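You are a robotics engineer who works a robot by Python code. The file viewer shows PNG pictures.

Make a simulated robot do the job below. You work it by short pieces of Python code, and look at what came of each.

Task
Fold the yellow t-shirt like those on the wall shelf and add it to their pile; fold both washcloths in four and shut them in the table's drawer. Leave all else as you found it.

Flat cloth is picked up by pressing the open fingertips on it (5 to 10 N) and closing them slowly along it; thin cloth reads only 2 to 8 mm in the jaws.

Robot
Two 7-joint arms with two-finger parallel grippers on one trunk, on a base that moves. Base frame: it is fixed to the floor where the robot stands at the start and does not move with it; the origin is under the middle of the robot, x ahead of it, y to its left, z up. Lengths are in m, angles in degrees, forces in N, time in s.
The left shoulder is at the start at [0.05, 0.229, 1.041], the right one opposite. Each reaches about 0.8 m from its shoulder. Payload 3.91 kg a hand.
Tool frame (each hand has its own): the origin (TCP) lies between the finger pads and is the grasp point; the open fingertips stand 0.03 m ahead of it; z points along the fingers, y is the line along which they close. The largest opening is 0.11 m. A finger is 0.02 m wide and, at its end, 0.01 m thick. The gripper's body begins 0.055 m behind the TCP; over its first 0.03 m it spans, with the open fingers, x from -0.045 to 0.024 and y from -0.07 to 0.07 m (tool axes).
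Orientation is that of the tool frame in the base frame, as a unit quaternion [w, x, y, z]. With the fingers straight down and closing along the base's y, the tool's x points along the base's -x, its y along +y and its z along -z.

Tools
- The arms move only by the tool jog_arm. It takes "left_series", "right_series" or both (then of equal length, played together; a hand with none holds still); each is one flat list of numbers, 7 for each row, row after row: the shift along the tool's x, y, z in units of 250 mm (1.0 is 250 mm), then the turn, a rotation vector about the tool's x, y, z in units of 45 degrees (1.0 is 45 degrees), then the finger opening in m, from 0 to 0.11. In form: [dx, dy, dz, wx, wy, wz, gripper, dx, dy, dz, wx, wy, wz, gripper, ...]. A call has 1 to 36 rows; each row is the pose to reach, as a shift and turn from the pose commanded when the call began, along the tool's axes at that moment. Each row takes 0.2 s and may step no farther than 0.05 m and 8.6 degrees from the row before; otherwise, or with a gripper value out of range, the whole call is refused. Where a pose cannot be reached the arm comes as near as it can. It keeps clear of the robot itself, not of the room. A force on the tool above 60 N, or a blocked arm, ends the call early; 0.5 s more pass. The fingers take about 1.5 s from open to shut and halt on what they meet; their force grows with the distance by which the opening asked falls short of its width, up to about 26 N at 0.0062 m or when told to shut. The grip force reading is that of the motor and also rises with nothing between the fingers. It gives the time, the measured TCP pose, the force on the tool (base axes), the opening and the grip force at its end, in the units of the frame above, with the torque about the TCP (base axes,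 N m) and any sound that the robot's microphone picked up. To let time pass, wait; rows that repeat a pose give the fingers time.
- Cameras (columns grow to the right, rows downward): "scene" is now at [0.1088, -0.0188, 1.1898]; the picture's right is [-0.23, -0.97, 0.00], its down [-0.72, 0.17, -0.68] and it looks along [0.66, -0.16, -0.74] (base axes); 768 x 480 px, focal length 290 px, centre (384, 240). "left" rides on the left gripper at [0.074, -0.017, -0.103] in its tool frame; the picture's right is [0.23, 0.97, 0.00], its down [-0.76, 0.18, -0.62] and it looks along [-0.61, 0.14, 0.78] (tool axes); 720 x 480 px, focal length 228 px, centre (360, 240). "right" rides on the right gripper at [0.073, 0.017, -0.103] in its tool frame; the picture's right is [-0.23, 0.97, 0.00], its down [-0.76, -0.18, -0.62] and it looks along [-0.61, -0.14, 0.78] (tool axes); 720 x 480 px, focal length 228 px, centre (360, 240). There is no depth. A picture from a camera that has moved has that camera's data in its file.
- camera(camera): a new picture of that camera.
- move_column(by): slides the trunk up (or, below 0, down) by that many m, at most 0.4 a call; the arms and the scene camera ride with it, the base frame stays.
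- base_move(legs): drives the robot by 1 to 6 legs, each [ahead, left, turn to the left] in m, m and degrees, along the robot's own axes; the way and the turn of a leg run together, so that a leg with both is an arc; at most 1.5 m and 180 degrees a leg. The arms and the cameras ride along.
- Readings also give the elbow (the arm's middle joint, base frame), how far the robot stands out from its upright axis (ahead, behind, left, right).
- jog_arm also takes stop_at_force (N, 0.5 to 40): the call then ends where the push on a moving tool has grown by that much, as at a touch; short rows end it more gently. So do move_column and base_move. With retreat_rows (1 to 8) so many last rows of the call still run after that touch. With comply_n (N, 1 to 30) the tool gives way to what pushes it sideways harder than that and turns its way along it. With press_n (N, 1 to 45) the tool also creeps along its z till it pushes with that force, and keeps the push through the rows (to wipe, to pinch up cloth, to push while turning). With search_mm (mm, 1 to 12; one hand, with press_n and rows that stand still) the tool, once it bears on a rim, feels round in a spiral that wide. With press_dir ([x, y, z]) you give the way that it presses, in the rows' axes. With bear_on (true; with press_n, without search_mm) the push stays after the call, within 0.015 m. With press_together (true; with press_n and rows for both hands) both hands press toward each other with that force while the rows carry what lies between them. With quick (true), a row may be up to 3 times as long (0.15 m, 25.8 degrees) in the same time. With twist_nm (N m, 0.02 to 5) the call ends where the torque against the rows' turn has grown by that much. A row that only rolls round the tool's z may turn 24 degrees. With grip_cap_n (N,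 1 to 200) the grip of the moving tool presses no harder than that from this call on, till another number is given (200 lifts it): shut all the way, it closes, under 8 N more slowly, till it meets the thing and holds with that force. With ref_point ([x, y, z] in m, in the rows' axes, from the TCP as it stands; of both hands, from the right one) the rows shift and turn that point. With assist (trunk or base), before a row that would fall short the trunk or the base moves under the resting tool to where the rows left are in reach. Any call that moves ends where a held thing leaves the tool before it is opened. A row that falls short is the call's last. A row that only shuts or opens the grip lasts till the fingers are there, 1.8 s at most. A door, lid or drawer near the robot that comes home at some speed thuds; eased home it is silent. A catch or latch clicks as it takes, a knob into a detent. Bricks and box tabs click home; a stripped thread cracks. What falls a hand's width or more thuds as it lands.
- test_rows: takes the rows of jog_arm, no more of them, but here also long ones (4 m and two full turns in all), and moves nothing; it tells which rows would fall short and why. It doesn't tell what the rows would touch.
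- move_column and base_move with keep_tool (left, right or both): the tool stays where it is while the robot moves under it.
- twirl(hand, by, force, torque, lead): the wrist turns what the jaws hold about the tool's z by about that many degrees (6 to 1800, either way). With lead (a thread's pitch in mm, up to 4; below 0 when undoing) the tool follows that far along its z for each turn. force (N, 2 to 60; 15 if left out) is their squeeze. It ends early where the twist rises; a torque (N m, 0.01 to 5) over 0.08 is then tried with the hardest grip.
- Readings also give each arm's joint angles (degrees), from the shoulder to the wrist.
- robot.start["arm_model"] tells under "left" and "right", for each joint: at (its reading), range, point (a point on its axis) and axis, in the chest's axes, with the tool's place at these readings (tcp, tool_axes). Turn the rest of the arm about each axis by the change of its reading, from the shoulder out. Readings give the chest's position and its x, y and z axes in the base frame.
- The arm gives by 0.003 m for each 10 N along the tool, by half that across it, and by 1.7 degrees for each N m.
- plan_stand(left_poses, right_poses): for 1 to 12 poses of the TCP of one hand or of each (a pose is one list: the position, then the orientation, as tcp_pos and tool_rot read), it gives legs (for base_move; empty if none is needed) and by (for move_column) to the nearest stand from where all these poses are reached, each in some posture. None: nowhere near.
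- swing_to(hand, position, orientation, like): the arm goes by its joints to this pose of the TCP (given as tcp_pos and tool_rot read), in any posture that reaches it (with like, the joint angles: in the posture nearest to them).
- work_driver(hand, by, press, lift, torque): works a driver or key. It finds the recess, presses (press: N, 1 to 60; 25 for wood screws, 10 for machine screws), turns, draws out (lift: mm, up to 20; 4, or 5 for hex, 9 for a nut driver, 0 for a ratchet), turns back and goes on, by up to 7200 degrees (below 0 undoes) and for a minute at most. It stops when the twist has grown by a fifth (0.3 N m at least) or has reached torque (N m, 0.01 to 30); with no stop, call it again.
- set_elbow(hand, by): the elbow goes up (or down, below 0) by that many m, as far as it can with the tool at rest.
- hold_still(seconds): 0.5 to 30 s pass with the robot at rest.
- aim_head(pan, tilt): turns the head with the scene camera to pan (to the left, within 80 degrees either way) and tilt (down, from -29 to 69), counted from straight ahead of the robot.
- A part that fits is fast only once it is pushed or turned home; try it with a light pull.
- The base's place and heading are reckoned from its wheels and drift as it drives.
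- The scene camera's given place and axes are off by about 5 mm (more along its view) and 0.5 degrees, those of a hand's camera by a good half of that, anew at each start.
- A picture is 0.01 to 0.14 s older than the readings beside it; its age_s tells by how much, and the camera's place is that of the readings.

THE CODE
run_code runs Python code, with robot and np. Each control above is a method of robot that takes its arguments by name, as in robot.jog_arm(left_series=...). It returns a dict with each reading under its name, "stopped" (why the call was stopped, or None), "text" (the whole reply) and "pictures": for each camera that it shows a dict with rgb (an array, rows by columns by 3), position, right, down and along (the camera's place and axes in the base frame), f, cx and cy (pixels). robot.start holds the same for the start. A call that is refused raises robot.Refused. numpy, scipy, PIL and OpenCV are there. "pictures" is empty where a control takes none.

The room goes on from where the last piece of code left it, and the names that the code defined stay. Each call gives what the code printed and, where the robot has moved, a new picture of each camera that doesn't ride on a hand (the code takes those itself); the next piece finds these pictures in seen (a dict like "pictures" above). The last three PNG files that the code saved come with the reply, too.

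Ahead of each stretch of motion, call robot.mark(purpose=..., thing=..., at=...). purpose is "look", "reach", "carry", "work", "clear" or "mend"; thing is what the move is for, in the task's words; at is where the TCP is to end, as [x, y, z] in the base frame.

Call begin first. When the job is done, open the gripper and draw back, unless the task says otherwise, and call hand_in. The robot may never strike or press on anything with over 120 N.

Request:
begin()

```text
The code runs in /workdir/runs/start0.
time: 0.0
left_tcp_pos: [0.4108, 0.0807, 0.8218]
left_tool_rot: [-0.001, -0.001, 1.0, -0.004]
left_wrist_force: [0.0, 0.0, 0.0]
left_wrist_torque: [0.0, 0.0, 0.0]
left_width: 0.1099
left_grip_force: 0.1
left_joint angles: [74.7, 29.8, -77.5, 108.0, 79.1, -98.0, 76.0]
left_elbow: [0.32, 0.3662, 0.971]
right_tcp_pos: [0.331, -0.3292, 0.8209]
right_tool_rot: [-0.004, -0.002, 1.0, 0.001]
right_wrist_force: [0.0, 0.0, 0.0]
right_wrist_torque: [0.0, 0.0, 0.0]
right_width: 0.1099
right_grip_force: 0.1
right_joint angles: [29.7, 75.4, -30.3, 128.4, -99.5, 98.2, -135.0]
right_elbow: [0.109, -0.526, 0.973]
trunk travel left (down, up): [-0.261, 0.242]
robot x, y, heading: [0.0024, -0.0019, -0.4]
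stands out: [0.45, 0.3, 0.43, 0.6]
chest position: [0.0, -0.0001, 1.0405]
chest axes: [[1.0, 0.0, 0.0], [0.0, 1.0, 0.0], [0.0, 0.0, 1.0]]
head pan, tilt: [-13.3, 47.4]
at 0 s; pictures: scene
```

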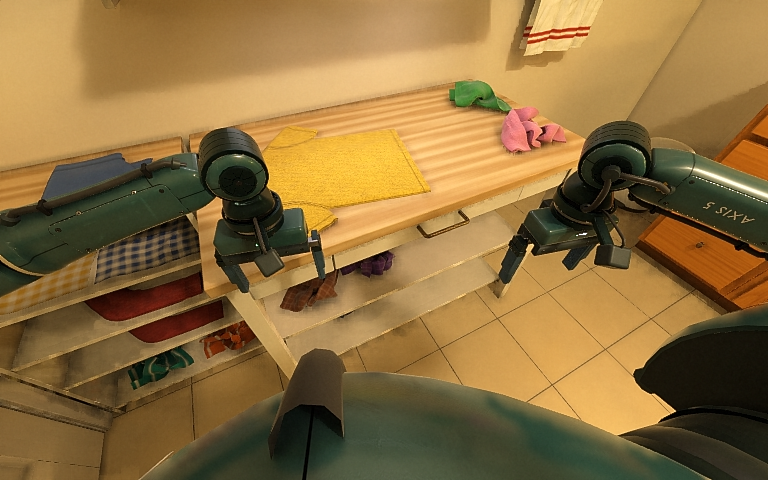

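```python
import os
from PIL import Image
print(robot.start.keys())
print(robot.start['arm_model'])
print(robot.start['text'])
print(os.listdir('.'))
for c in ['scene','left','right']:
    r=robot.camera(camera=c)
    p=r['pictures'][c]
    print(c,{k:v for k,v in p.items() if k!='rgb'})
    im=Image.fromarray(p['rgb']); im=im.resize((im.width*2,im.height*2),Image.LANCZOS); im.save(c+'0.png')
print([m for m in dir(robot) if not m.startswith('_')])
```

```text
dict_keys(['stopped', 'text', 'time', 'left_tcp_pos', 'left_tool_rot', 'left_wrist_force', 'left_wrist_torque', 'left_width', 'left_grip_force', 'left_joint angles', 'left_elbow', 'right_tcp_pos', 'right_tool_rot', 'right_wrist_force', 'right_wrist_torque', 'right_width', 'right_grip_force', 'right_joint angles', 'right_elbow', 'trunk travel left (down, up)', 'robot x, y, heading', 'stands out', 'chest position', 'chest axes', 'head pan, tilt', 'pictures', 'arm_model'])
{'left': {'at': [74.75, 29.77, -77.51, 107.97, 79.06, -98.02, 76.01], 'range': [[-66.0, 170.0], [-23.0, 147.0], [-147.0, 147.0], [2.0, 144.0], [-164.0, 164.0], [-115.0, 115.0], [-172.0, 172.0]], 'point': [[0.05, 0.1646, 0.0], [0.05, 0.229, 0.0], [0.1279, 0.2752, -0.0212], [0.3201, 0.3659, -0.0692], [0.3624, 0.2781, -0.0588], [0.4115, 0.0824, -0.0287], [0.4113, 0.0819, -0.0837]], 'axis': [[0.0, -1.0, 0.0], [0.263, 0.0, 0.9648], [-0.8375, -0.4965, 0.2283], [-0.1532, -0.1878, -0.9702], [-0.2406, 0.9593, -0.1477], [-0.9701, -0.2427, 0.0045], [0.0023, 0.0092, 1.0]], 'slides': [False, False, False, False, False, False, False], 'tcp': [0.411, 0.0806, -0.2187], 'tool_axes': [[-1.0, -0.001, 0.0023], [-0.001, 1.0, -0.0092], [-0.0023, -0.0092, -1.0]]}, 'right': {'at': [29.75, 75.36, -30.34, 128.45, -99.48, 98.25, -135.01], 'range': [[-66.0, 170.0], [-23.0, 147.0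], [-147.0, 147.0], [2.0, 144.0], [-164.0, 164.0], [-115.0, 115.0], [-172.0, 172.0]], 'point': [[0.05, -0.1646, 0.0], [0.05, -0.229, 0.0], [0.0617, -0.319, -0.0204], [0.1087, -0.5264, -0.0679], [0.1901, -0.4726, -0.0579], [0.3326, -0.3295, -0.0295], [0.3322, -0.3294, -0.0845]], 'axis': [[0.0, -1.0, 0.0], [-0.8682, 0.0, -0.4962], [0.1254, -0.9675, -0.2194], [0.0242, -0.2181, 0.9756], [0.6988, 0.7016, 0.1395], [-0.7091, 0.705, 0.0064], [-0.0074, 0.0017, -1.0]], 'slides': [False, False, False, False, False, False, False], 'tcp': [0.3312, -0.3292, -0.2195], 'tool_axes': [[-1.0, -0.0031, 0.0074], [-0.003, 1.0, 0.0017], [-0.0074, 0.0017, -1.0]]}}
time: 0.0
left_tcp_pos: [0.4108, 0.0807, 0.8218]
left_tool_rot: [-0.001, -0.001, 1.0, -0.004]
left_wrist_force: [0.0, 0.0, 0.0]
left_wrist_torque: [0.0, 0.0, 0.0]
left_width: 0.1099
left_grip_force: 0.1
left_joint angles: [74.7, 29.8, -77.5, 108.0, 79.1, -98.0, 76.0]
left_elbow: [0.32, 0.3662, 0.971]
right_tcp_pos: [0.331, -0.3292, 0.8209]
right_tool_rot: [-0.004, -0.002, 1.0, 0.001]
right_wrist_force: [0.0, 0.0, 0.0]
right_wrist_torque: [0.0, 0.0, 0.0]
right_width: 0.1099
right_grip_force: 0.1
right_joint angles: [29.7, 75.4, -30.3, 128.4, -99.5, 98.2, -135.0]
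right_elbow: [0.109, -0.526, 0.973]
trunk travel left (down, up): [-0.261, 0.242]
robot x, y, heading: [0.0024, -0.0019, -0.4]
stands out: [0.45, 0.3, 0.43, 0.6]
chest position: [0.0, -0.0001, 1.0405]
chest axes: [[1.0, 0.0, 0.0], [0.0, 1.0, 0.0], [0.0, 0.0, 1.0]]
head pan, tilt: [-13.3, 47.4]
['now.json', '.link', '.new', '.mark', '.shown', 'printed.txt', 'pics']
scene {'position': array([ 0.1088, -0.0188,  1.1898]), 'right': array([-0.2305, -0.9731,  0.    ]), 'down': array([-0.7167,  0.1697, -0.6765]), 'along': array([ 0.6582, -0.1559, -0.7365]), 'f': 289.8, 'cx': 384.0, 'cy': 240.0, 'age_s': 0.026}
left {'position': array([0.337 , 0.0647, 0.9238]), 'right': array([-0.2298,  0.9732, -0.0083]), 'down': array([0.7617, 0.1852, 0.621 ]), 'along': array([ 0.6058,  0.1364, -0.7838]), 'f': 227.6, 'cx': 360.0, 'cy': 240.0, 'age_s': 0.019}
right {'position': array([ 0.2583, -0.3125,  0.9238]), 'right': array([2.226e-01, 9.749e-01, 6.000e-04]), 'down': array([ 0.7661, -0.1753,  0.6183]), 'along': array([ 0.6029, -0.1372, -0.786 ]), 'f': 227.6, 'cx': 360.0, 'cy': 240.0, 'age_s': 0.022}
['Refused', 'start']
at 0 s; pictures: scene0.png, left0.png, right0.png
```

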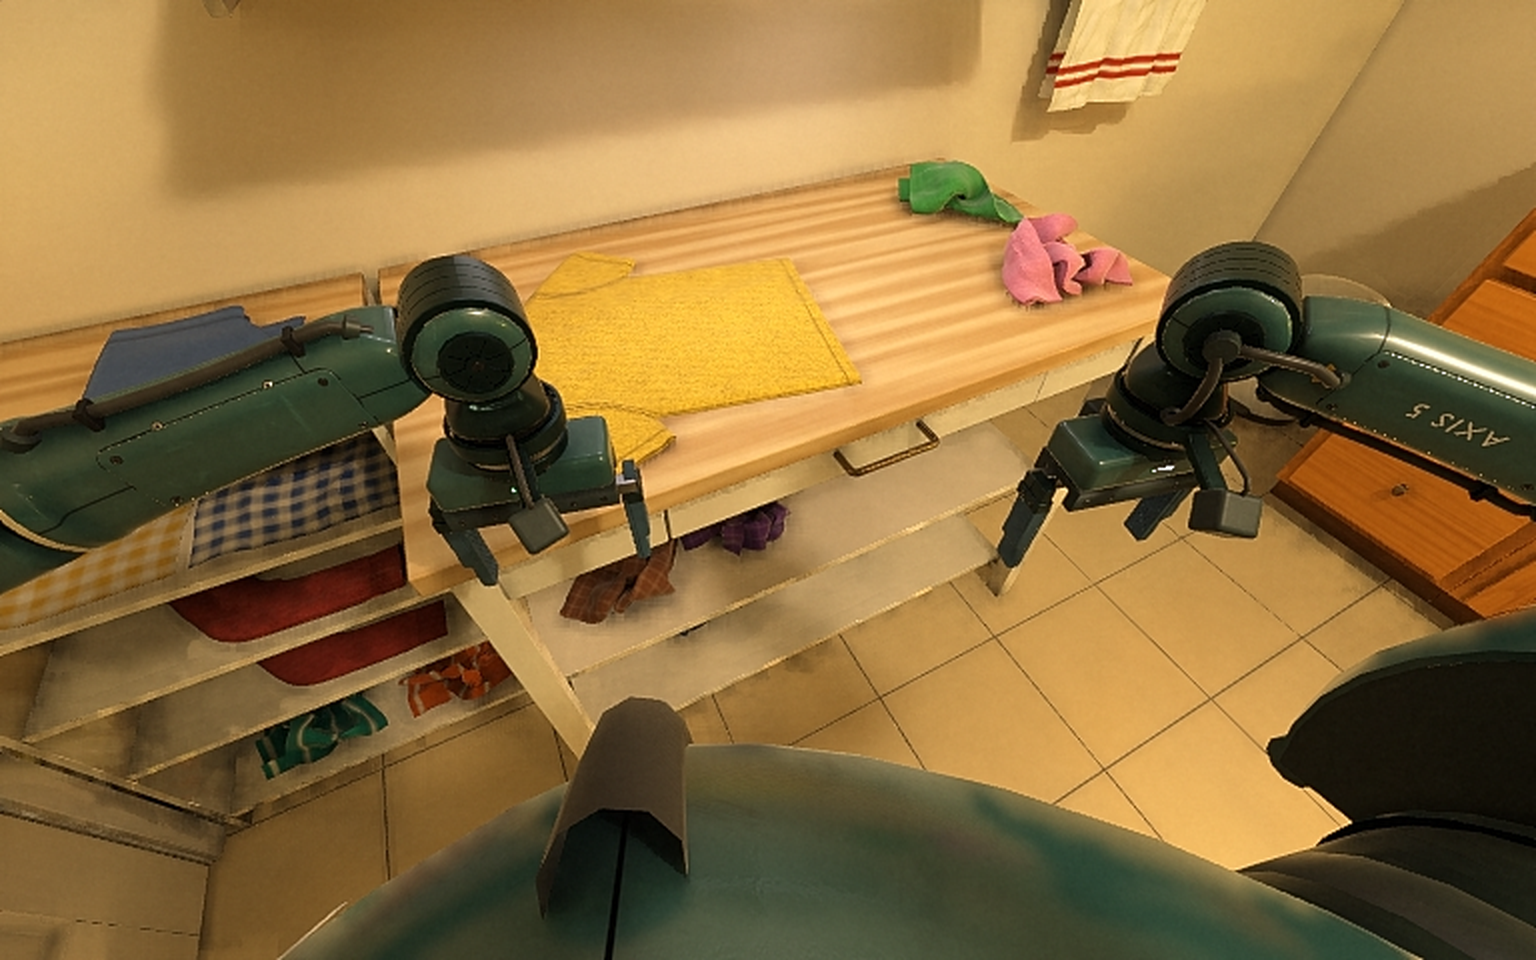

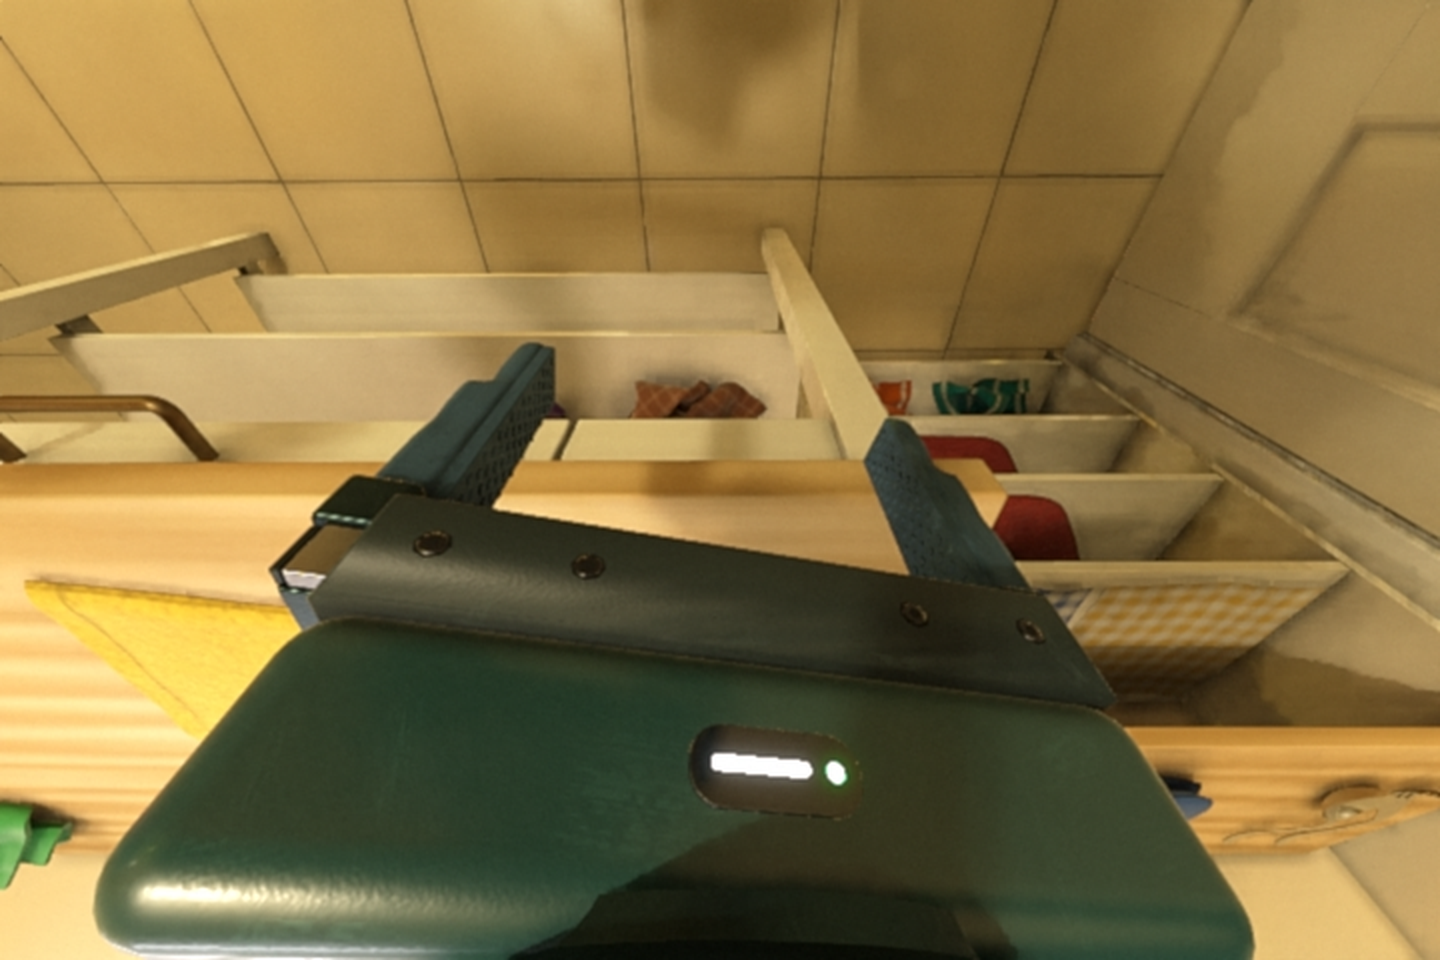

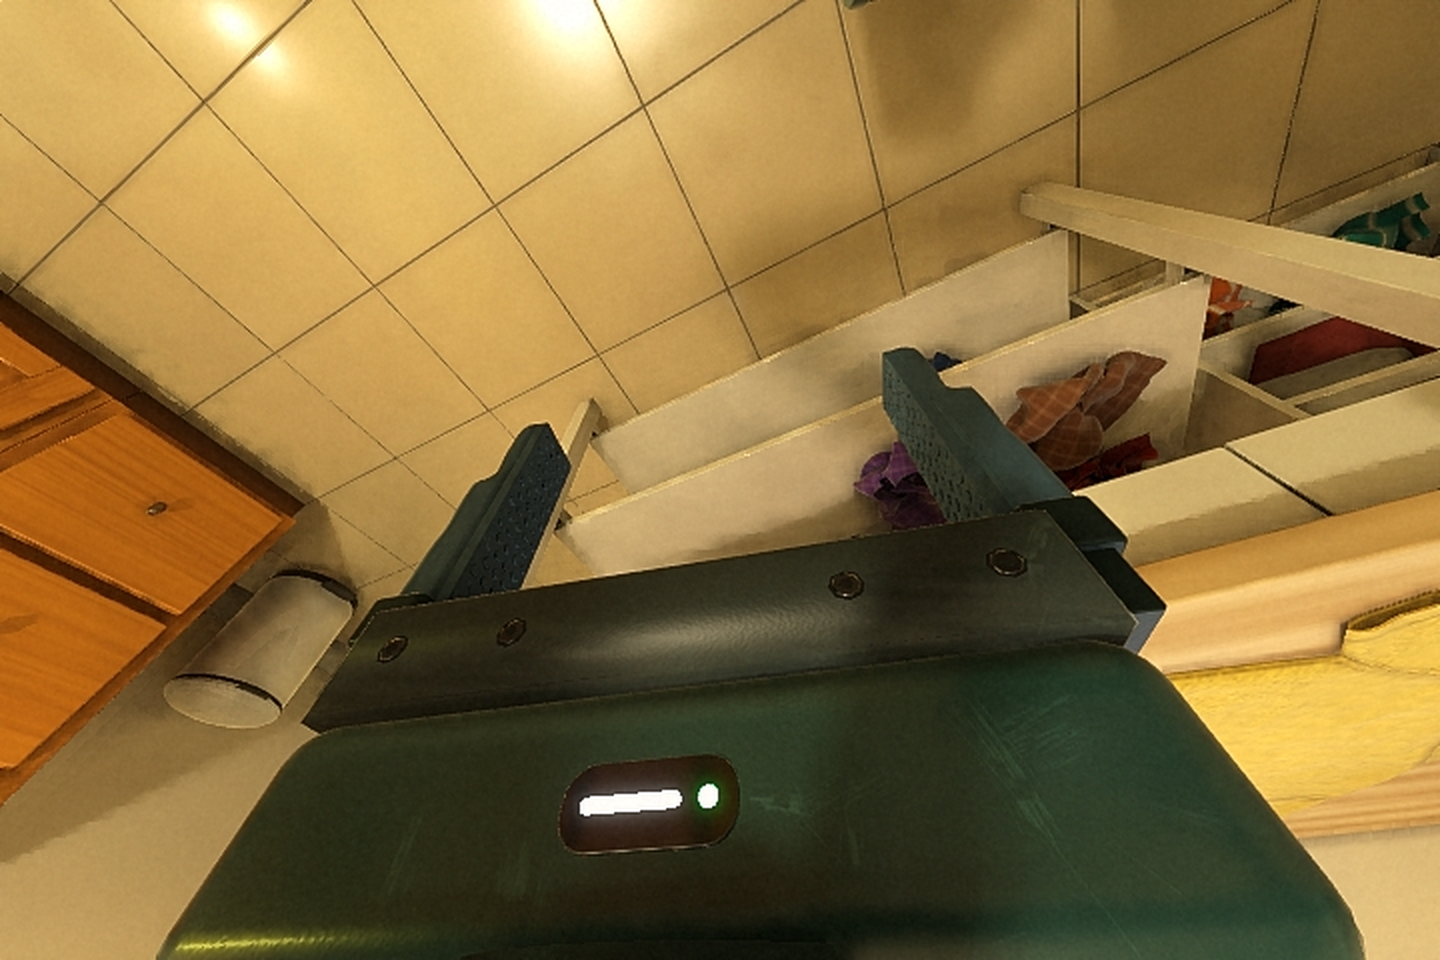

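```python
from PIL import Image, ImageDraw
import cv2
from scipy.spatial.transform import Rotation as Rot
PICS={}
def save(p,name,s=2,box=None):
    im=Image.fromarray(p['rgb'])
    if box: im=im.crop(box)
    im=im.resize((int(im.width*s),int(im.height*s)),Image.LANCZOS); im.save(name+'.png')
def cam(c,name=None):
    r=robot.camera(camera=c); p=r['pictures'][c]
    if name: PICS[name]=p
    return p
def ray(p,u,v):
    d=np.array(p['along'])+np.array(p['right'])*(u-p['cx'])/p['f']+np.array(p['down'])*(v-p['cy'])/p['f']
    return np.array(p['position']),d/np.linalg.norm(d)
def onz(p,u,v,z):
    o,d=ray(p,u,v); return o+d*(z-o[2])/d[2]
def onx(p,u,v,x):
    o,d=ray(p,u,v); return o+d*(x-o[0])/d[0]
def proj(p,X):
    d=np.array(X)-np.array(p['position']); z=d@p['along']
    return np.array([p['cx']+p['f']*(d@p['right'])/z,p['cy']+p['f']*(d@p['down'])/z])
def tri(obs):
    A=np.zeros((3,3));b=np.zeros(3)
    for p,u,v in obs:
        o,d=ray(p,u,v);M=np.eye(3)-np.outer(d,d);A+=M;b+=M@o
    X=np.linalg.solve(A,b)
    return X,[np.round(proj(p,X)-[u,v],1) for p,u,v in obs]
np.set_printoptions(precision=4,suppress=True)
s0=cam('scene','s0'); l0=cam('left','l0'); r0=cam('right','r0')
robot.mark(purpose='look',thing='wall shelf',at=[0.41,0.08,0.82])
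r=robot.aim_head(pan=0,tilt=5)
print(r['text'])
s1=cam('scene','s1'); save(s1,'s1')
```

```text
time: 1.5
left_tcp_pos: [0.4108, 0.0807, 0.8218]
left_tool_rot: [-0.001, -0.001, 1.0, -0.004]
left_wrist_force: [0.1, 0.1, 0.1]
left_wrist_torque: [-0.01, 0.01, 0.0]
left_width: 0.1099
left_grip_force: 0.1
left_joint angles: [74.7, 29.8, -77.5, 108.0, 79.1, -98.0, 76.0]
left_elbow: [0.32, 0.3662, 0.971]
right_tcp_pos: [0.331, -0.3291, 0.8209]
right_tool_rot: [-0.004, -0.002, 1.0, 0.001]
right_wrist_force: [0.0, 0.0, 0.0]
right_wrist_torque: [0.01, 0.0, 0.0]
right_width: 0.1099
right_grip_force: 0.0
right_joint angles: [29.7, 75.4, -30.3, 128.4, -99.5, 98.2, -135.0]
right_elbow: [0.109, -0.526, 0.973]
trunk travel left (down, up): [-0.261, 0.242]
robot x, y, heading: [0.0024, -0.0019, -0.4]
stands out: [0.45, 0.3, 0.43, 0.6]
chest position: [0.0, -0.0001, 1.0405]
chest axes: [[1.0, 0.0, 0.0], [0.0, 1.0, 0.0], [0.0, 0.0, 1.0]]
head pan, tilt: [0.0, 5.0]
at 1 s; pictures: scene, s1.png
```

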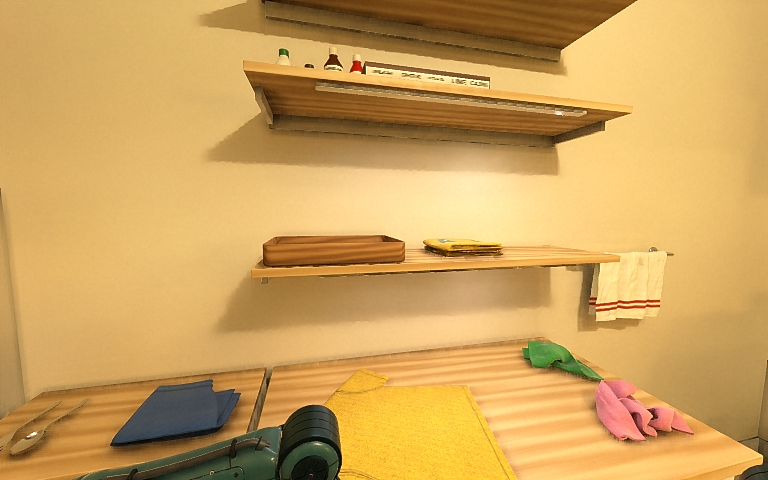

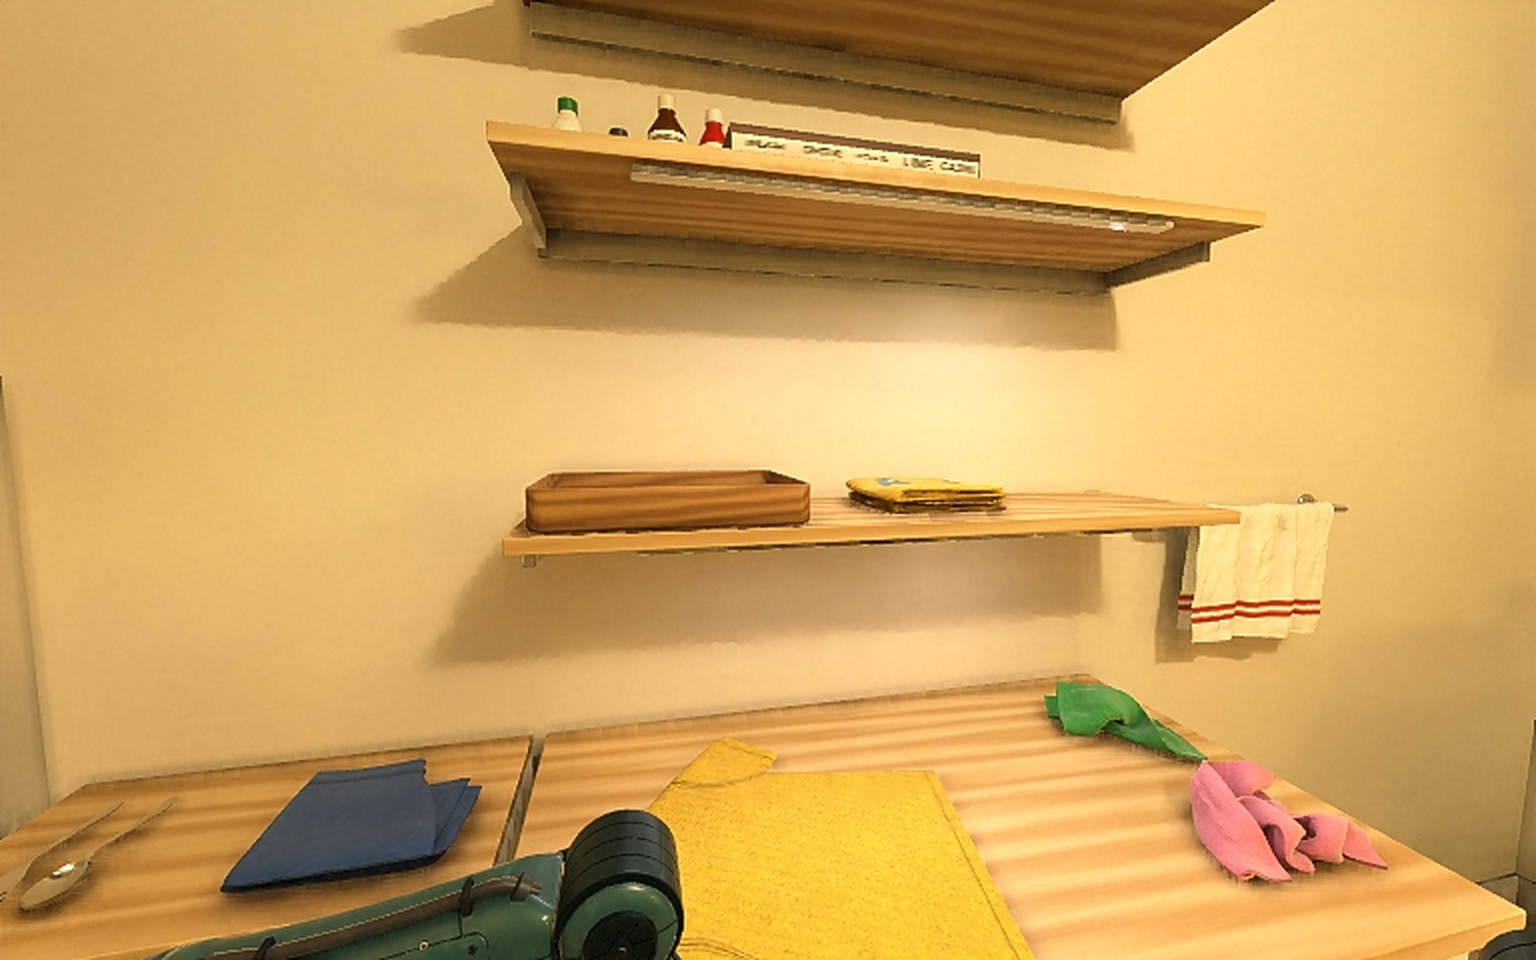

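```python
print({k:v for k,v in s1.items() if k!='rgb'})
X,e=tri([(s0,430,190.5),(l0,13,291)]);print('hem near',X,e)
X,e=tri([(s0,338,219.5),(r0,672,313)]);print('sleeve',X,e)
X,e=tri([(s0,333.5,255),(l0,278.5,230),(r0,665,257)]);print('drawer gap top?',X,e)
X,e=tri([(s0,333.5,270),(l0,287,210),(r0,613,223.5)]);print('drawer gap bottom',X,e)
X,e=tri([(s0,209,291),(l0,503,248)]);print('table corner',X,e)
save(s1,'a',6,(400,210,540,290))
save(s0,'b',4,(180,100,480,310))
```

```text
{'position': array([ 0.1247, -0.    ,  1.2586]), 'right': array([-0.0001, -1.    ,  0.    ]), 'down': array([-0.0866,  0.    , -0.9962]), 'along': array([ 0.9962, -0.0001, -0.0866]), 'f': 289.8, 'cx': 384.0, 'cy': 240.0, 'age_s': 0.044}
hem near [ 0.6059 -0.246   0.7739] [array([0.1, 0.3]), array([-0.1,  0.8])]
sleeve [ 0.5502 -0.026   0.7783] [array([-0.2,  1.4]), array([0.1, 2.6])]
drawer gap top? [0.5131 0.0009 0.718 ] [array([-2.8,  0.5]), array([-7.1,  5.2]), array([-2.5, -6.1])]
drawer gap bottom [0.5203 0.0019 0.6529] [array([0.3, 1.4]), array([-0. ,  0.9]), array([0.2, 1.3])]
table corner [0.4229 0.1972 0.7892] [array([0. , 0.1]), array([0. , 0.2])]
at 1 s; pictures: a.png, b.png
```

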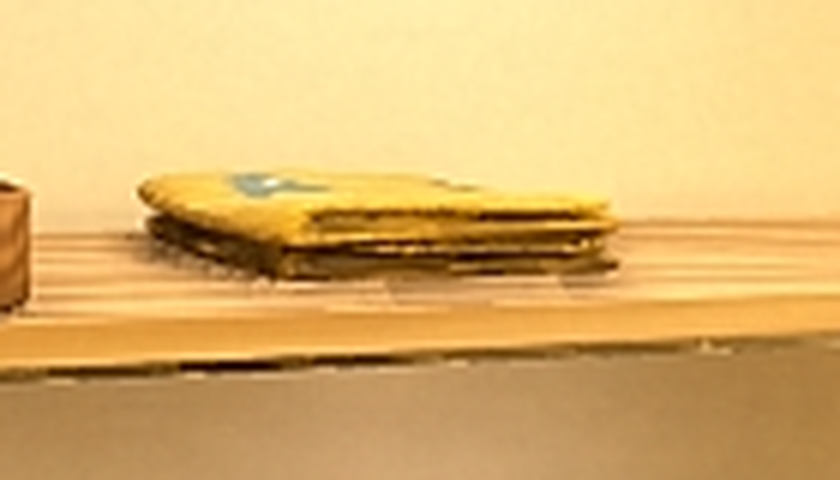

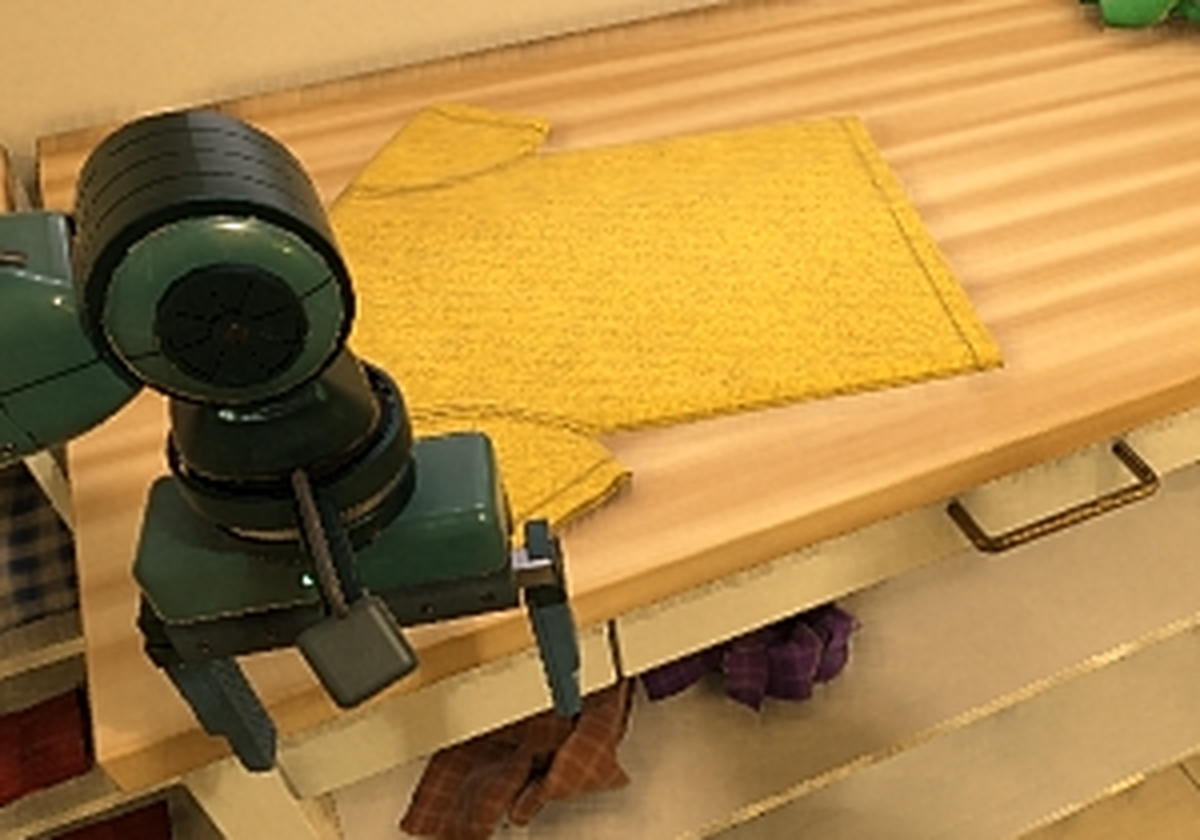

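```python
def topview(p,z,xr,yr,res=0.001,name=None,grid=0.05,T=None):
    # image up = +x, left = +y ; T: optional (origin xy, heading rad) for local frame
    xs=np.arange(xr[1],xr[0],-res); ys=np.arange(yr[1],yr[0],-res)
    Xl,Yl=np.meshgrid(xs,ys,indexing='ij')
    if T is not None:
        o,h=T; c,s=np.cos(h),np.sin(h)
        X=o[0]+c*Xl-s*Yl; Y=o[1]+s*Xl+c*Yl
    else: X,Y=Xl,Yl
    d=np.stack([X,Y,np.full_like(X,z)],-1)-np.array(p['position'])
    zz=d@np.array(p['along']); zz=np.where(zz>0.01,zz,np.nan)
    u=p['cx']+p['f']*(d@np.array(p['right']))/zz; v=p['cy']+p['f']*(d@np.array(p['down']))/zz
    img=cv2.remap(p['rgb'],np.nan_to_num(u-0.5,nan=-10).astype(np.float32),np.nan_to_num(v-0.5,nan=-10).astype(np.float32),cv2.INTER_CUBIC)
    im=Image.fromarray(img); dr=ImageDraw.Draw(im,'RGBA')
    if grid:
        for x in np.arange(np.ceil(xr[0]/grid)*grid,xr[1],grid):
            r_=(xr[1]-x)/res; dr.line([(0,r_),(im.width,r_)],fill=(0,0,255,70)); dr.text((2,r_-11),'%.2f'%x,fill=(0,0,160,255))
        for y in np.arange(np.ceil(yr[0]/grid)*grid,yr[1],grid):
            c_=(yr[1]-y)/res; dr.line([(c_,0),(c_,im.height)],fill=(0,0,255,70)); dr.text((c_+2,2),'%.2f'%y,fill=(0,0,160,255))
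    if name: im.save(name+'.png')
    return img
topview(s0,0.773,(0.3,1.35),(-1.0,0.45),0.001,'a',0.1)
topview(s1,0.773,(0.3,1.35),(-1.0,0.45),0.001,'b',0.1)
for nm,(u,v) in dict(nl=(208,290),nr=(587,139),fl=(190,134),fr=(472,78.5),nmid=(470,201)).items(): print(nm,onz(s0,u,v,0.773))
for nm,(u,v) in dict(nr=(762,457),fl=(273,367),fr=(543,336.5)).items(): print(nm,onz(s1,u,v,0.773))
```

```text
nl [0.4383 0.208  0.773 ]
nr [ 0.7302 -0.7652  0.773 ]
fl [1.0247 0.3506 0.773 ]
fr [ 1.2538 -0.6518  0.773 ]
nmid [ 0.5519 -0.3207  0.773 ]
nr [ 0.6679 -0.7608  0.773 ]
fl [1.0142 0.3554 0.773 ]
fr [ 1.2476 -0.637   0.773 ]
at 1 s; pictures: a.png, b.png
```

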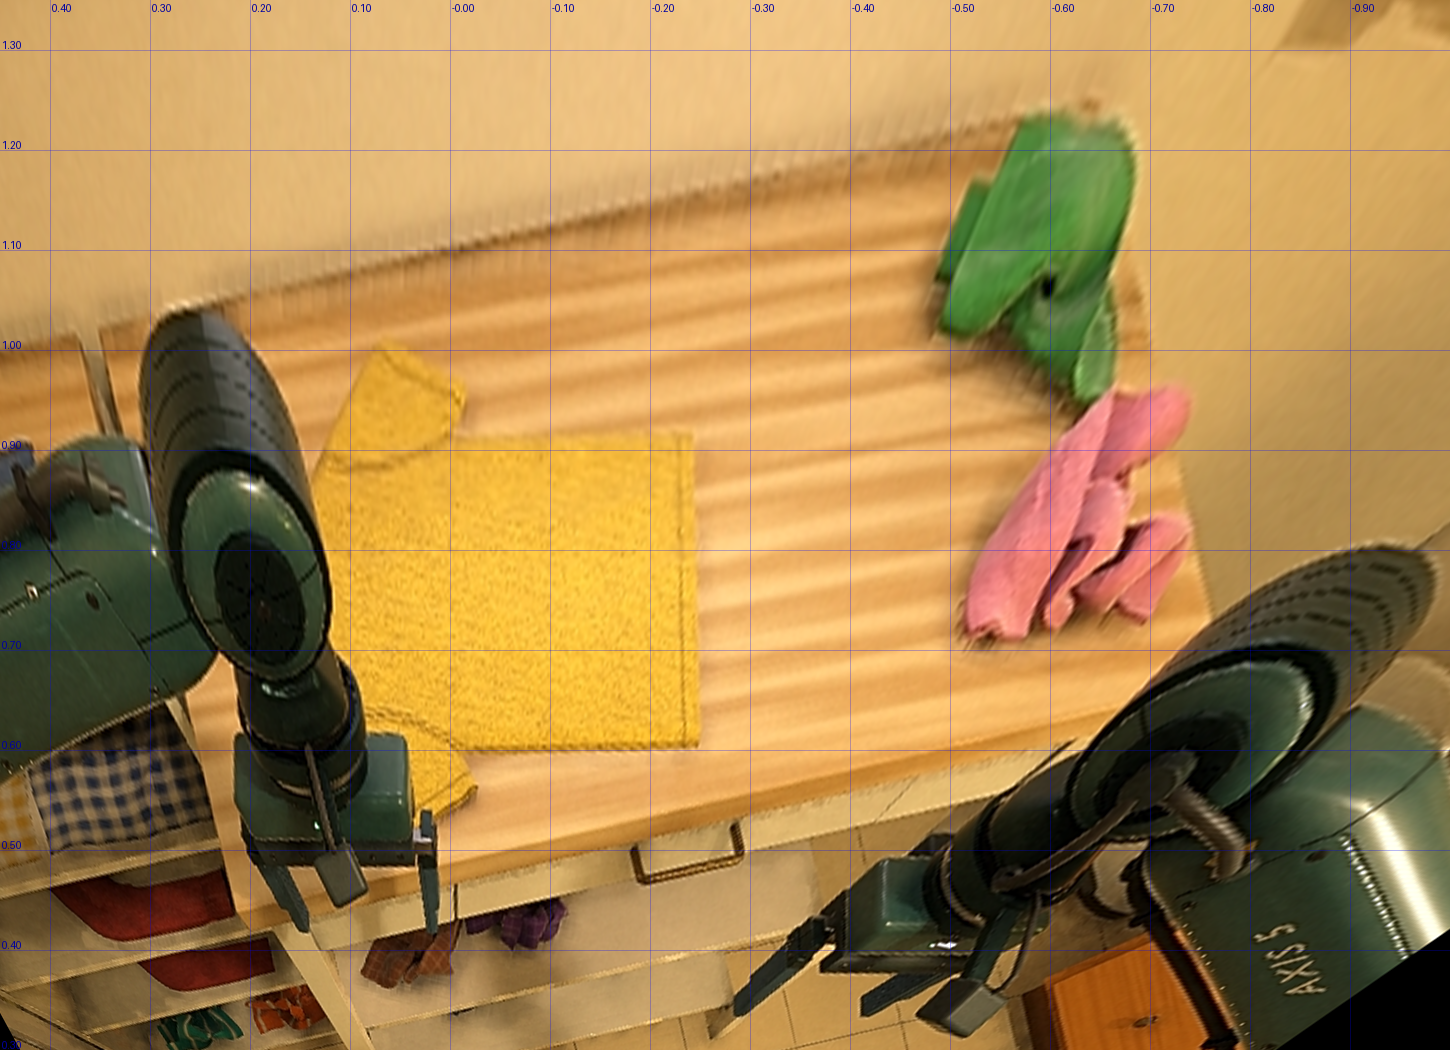

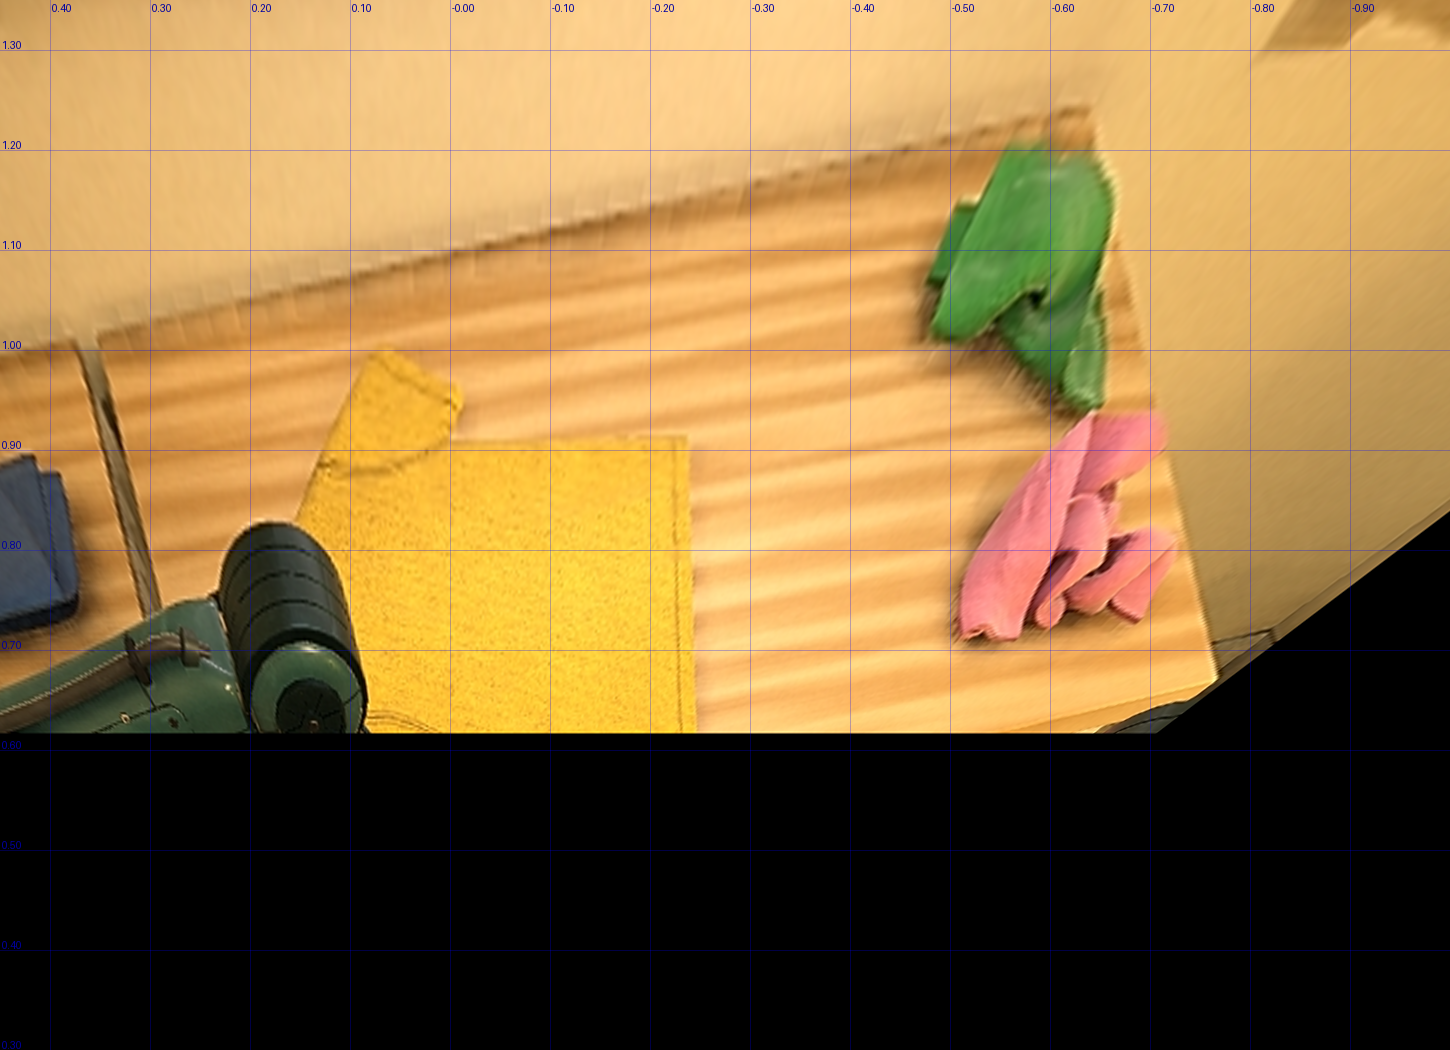

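```python
robot.mark(purpose='look',thing='pile of t-shirts on the wall shelf',at=[0.41,0.08,1.05])
r=robot.move_column(by=0.235)
r=robot.aim_head(pan=-8,tilt=28)
print(r['text'])
s2=cam('scene','s2'); save(s2,'s2')
print({k:v for k,v in s2.items() if k!='rgb'})
```

```text
time: 6.4
left_tcp_pos: [0.4112, 0.0808, 1.0565]
left_tool_rot: [-0.001, -0.001, 1.0, -0.004]
left_wrist_force: [-0.5, -0.3, -0.1]
left_wrist_torque: [0.05, -0.07, 0.0]
left_width: 0.1099
left_grip_force: 0.1
left_joint angles: [74.9, 29.8, -77.5, 108.0, 79.2, -98.0, 76.0]
left_elbow: [0.3201, 0.3661, 1.206]
right_tcp_pos: [0.331, -0.329, 1.0556]
right_tool_rot: [-0.004, -0.002, 1.0, 0.001]
right_wrist_force: [-0.2, 0.1, 0.0]
right_wrist_torque: [-0.01, -0.02, 0.0]
right_width: 0.1099
right_grip_force: 0.0
right_joint angles: [30.4, 75.6, -31.0, 128.5, -99.3, 98.1, -134.9]
right_elbow: [0.1092, -0.5271, 1.2079]
trunk travel left (down, up): [-0.496, 0.007]
robot x, y, heading: [0.0024, -0.0019, -0.4]
stands out: [0.45, 0.3, 0.43, 0.6]
chest position: [-0.0002, -0.0001, 1.2743]
chest axes: [[1.0, 0.0, 0.0], [0.0, 1.0, 0.0], [0.0, 0.0, 1.0]]
head pan, tilt: [-8.0, 27.9]
{'position': array([ 0.1228, -0.0132,  1.4539]), 'right': array([-0.1399, -0.9902,  0.    ]), 'down': array([-0.464 ,  0.0656, -0.8834]), 'along': array([ 0.8747, -0.1236, -0.4686]), 'f': 289.8, 'cx': 384.0, 'cy': 240.0, 'age_s': 0.044}
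at 6 s; pictures: scene, s2.png
```

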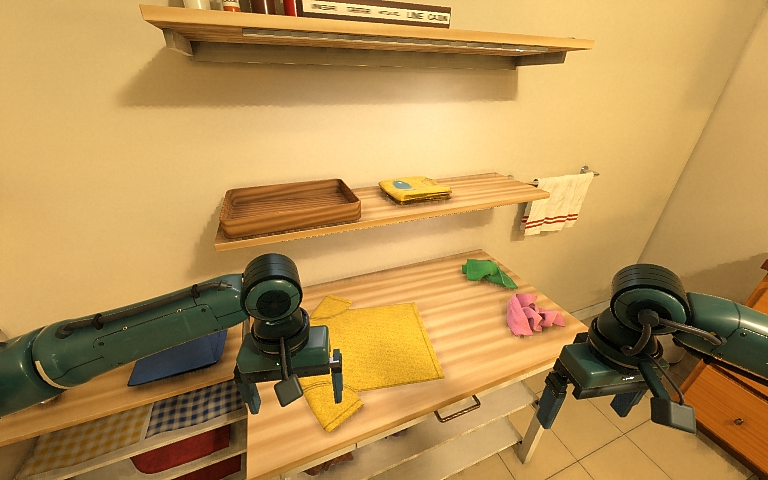

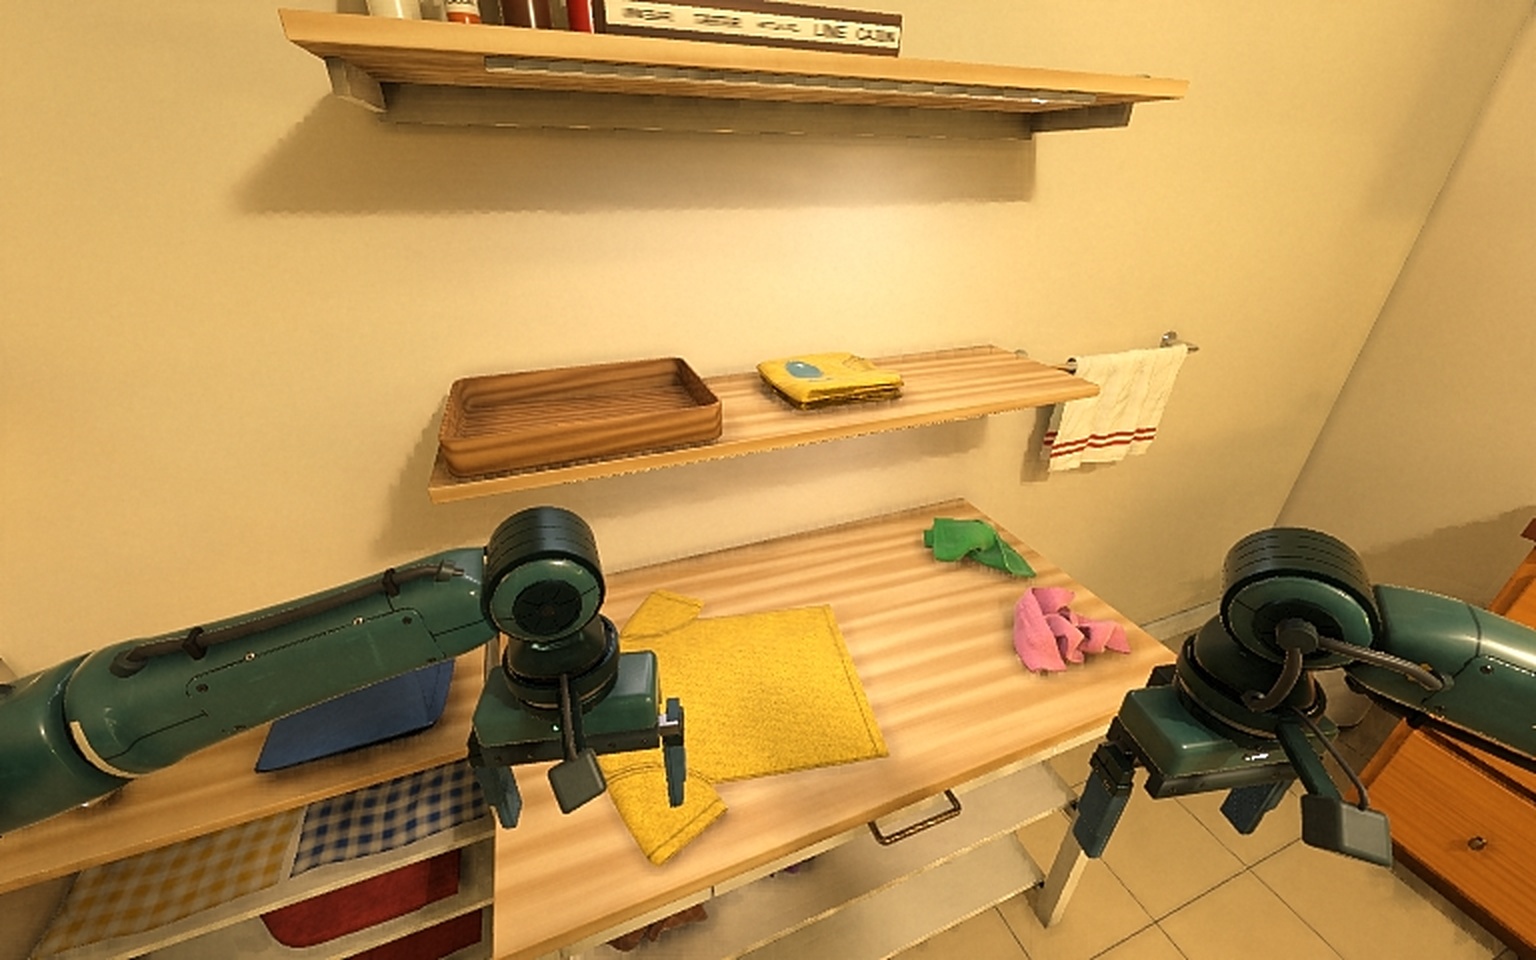

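```python
# average several frames to cut the grain
def camavg(c,n=6,name=None):
    ps=[cam(c) for i in range(n)]
    p=dict(ps[-1]); p['rgb']=np.mean([q['rgb'].astype(float) for q in ps],0).round().astype(np.uint8)
    if name: PICS[name]=p
    return p
s2=camavg('scene',8,'s2')
save(s2,'a',12,(365,165,465,215))
print('shelf FL',tri([(s1,251.5,271),(s2,214.5,245)]))
print('shelf FR',tri([(s1,620,256),(s2,549.5,193.5)]))
print('shelf BR',tri([(s1,550,245.5),(s2,495,172.5)]))
print('hem near',tri([(s0,430.5,191.5),(s2,444,377.5)]))
print('hem far',tri([(s0,395,129),(s2,414.5,302.5),(s1,467,385.5)]))
print('pile print',tri([(s1,443,241),(s2,402,185)]))
print('pile FR',tri([(s1,502,244.5),(s2,451,188)]))
topview(s2,1.135,(0.8,1.25),(-0.45,0.05),0.0005,'b',0.05)
topview(s2,0.773,(0.35,1.3),(-0.85,0.4),0.001,'c',0.1)
```

```text
shelf FL (array([0.7426, 0.2857, 1.1377]), [array([ 0.2, -0. ]), array([-0.2,  0. ])])
shelf FR (array([ 0.9598, -0.6864,  1.1393]), [array([0.2, 0. ]), array([-0.1, -0. ])])
shelf BR (array([ 1.2209, -0.6285,  1.1427]), [array([-0.8, -0.1]), array([0.7, 0.1])])
hem near (array([ 0.5971, -0.2409,  0.7798]), [array([-0.9, -0.1]), array([0.8, 0.2])])
hem far (array([ 0.8937, -0.233 ,  0.7847]), [array([-1.6,  0. ]), array([0.9, 0. ]), array([0.6, 0.1])])
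pile print (array([ 0.992 , -0.1853,  1.1801]), [array([2.6, 0. ]), array([-2.5, -0. ])])
pile FR (array([ 0.9627, -0.3434,  1.1726]), [array([0.1, 0. ]), array([-0.1, -0. ])])
at 6 s; pictures: a.png, b.png, c.png
```

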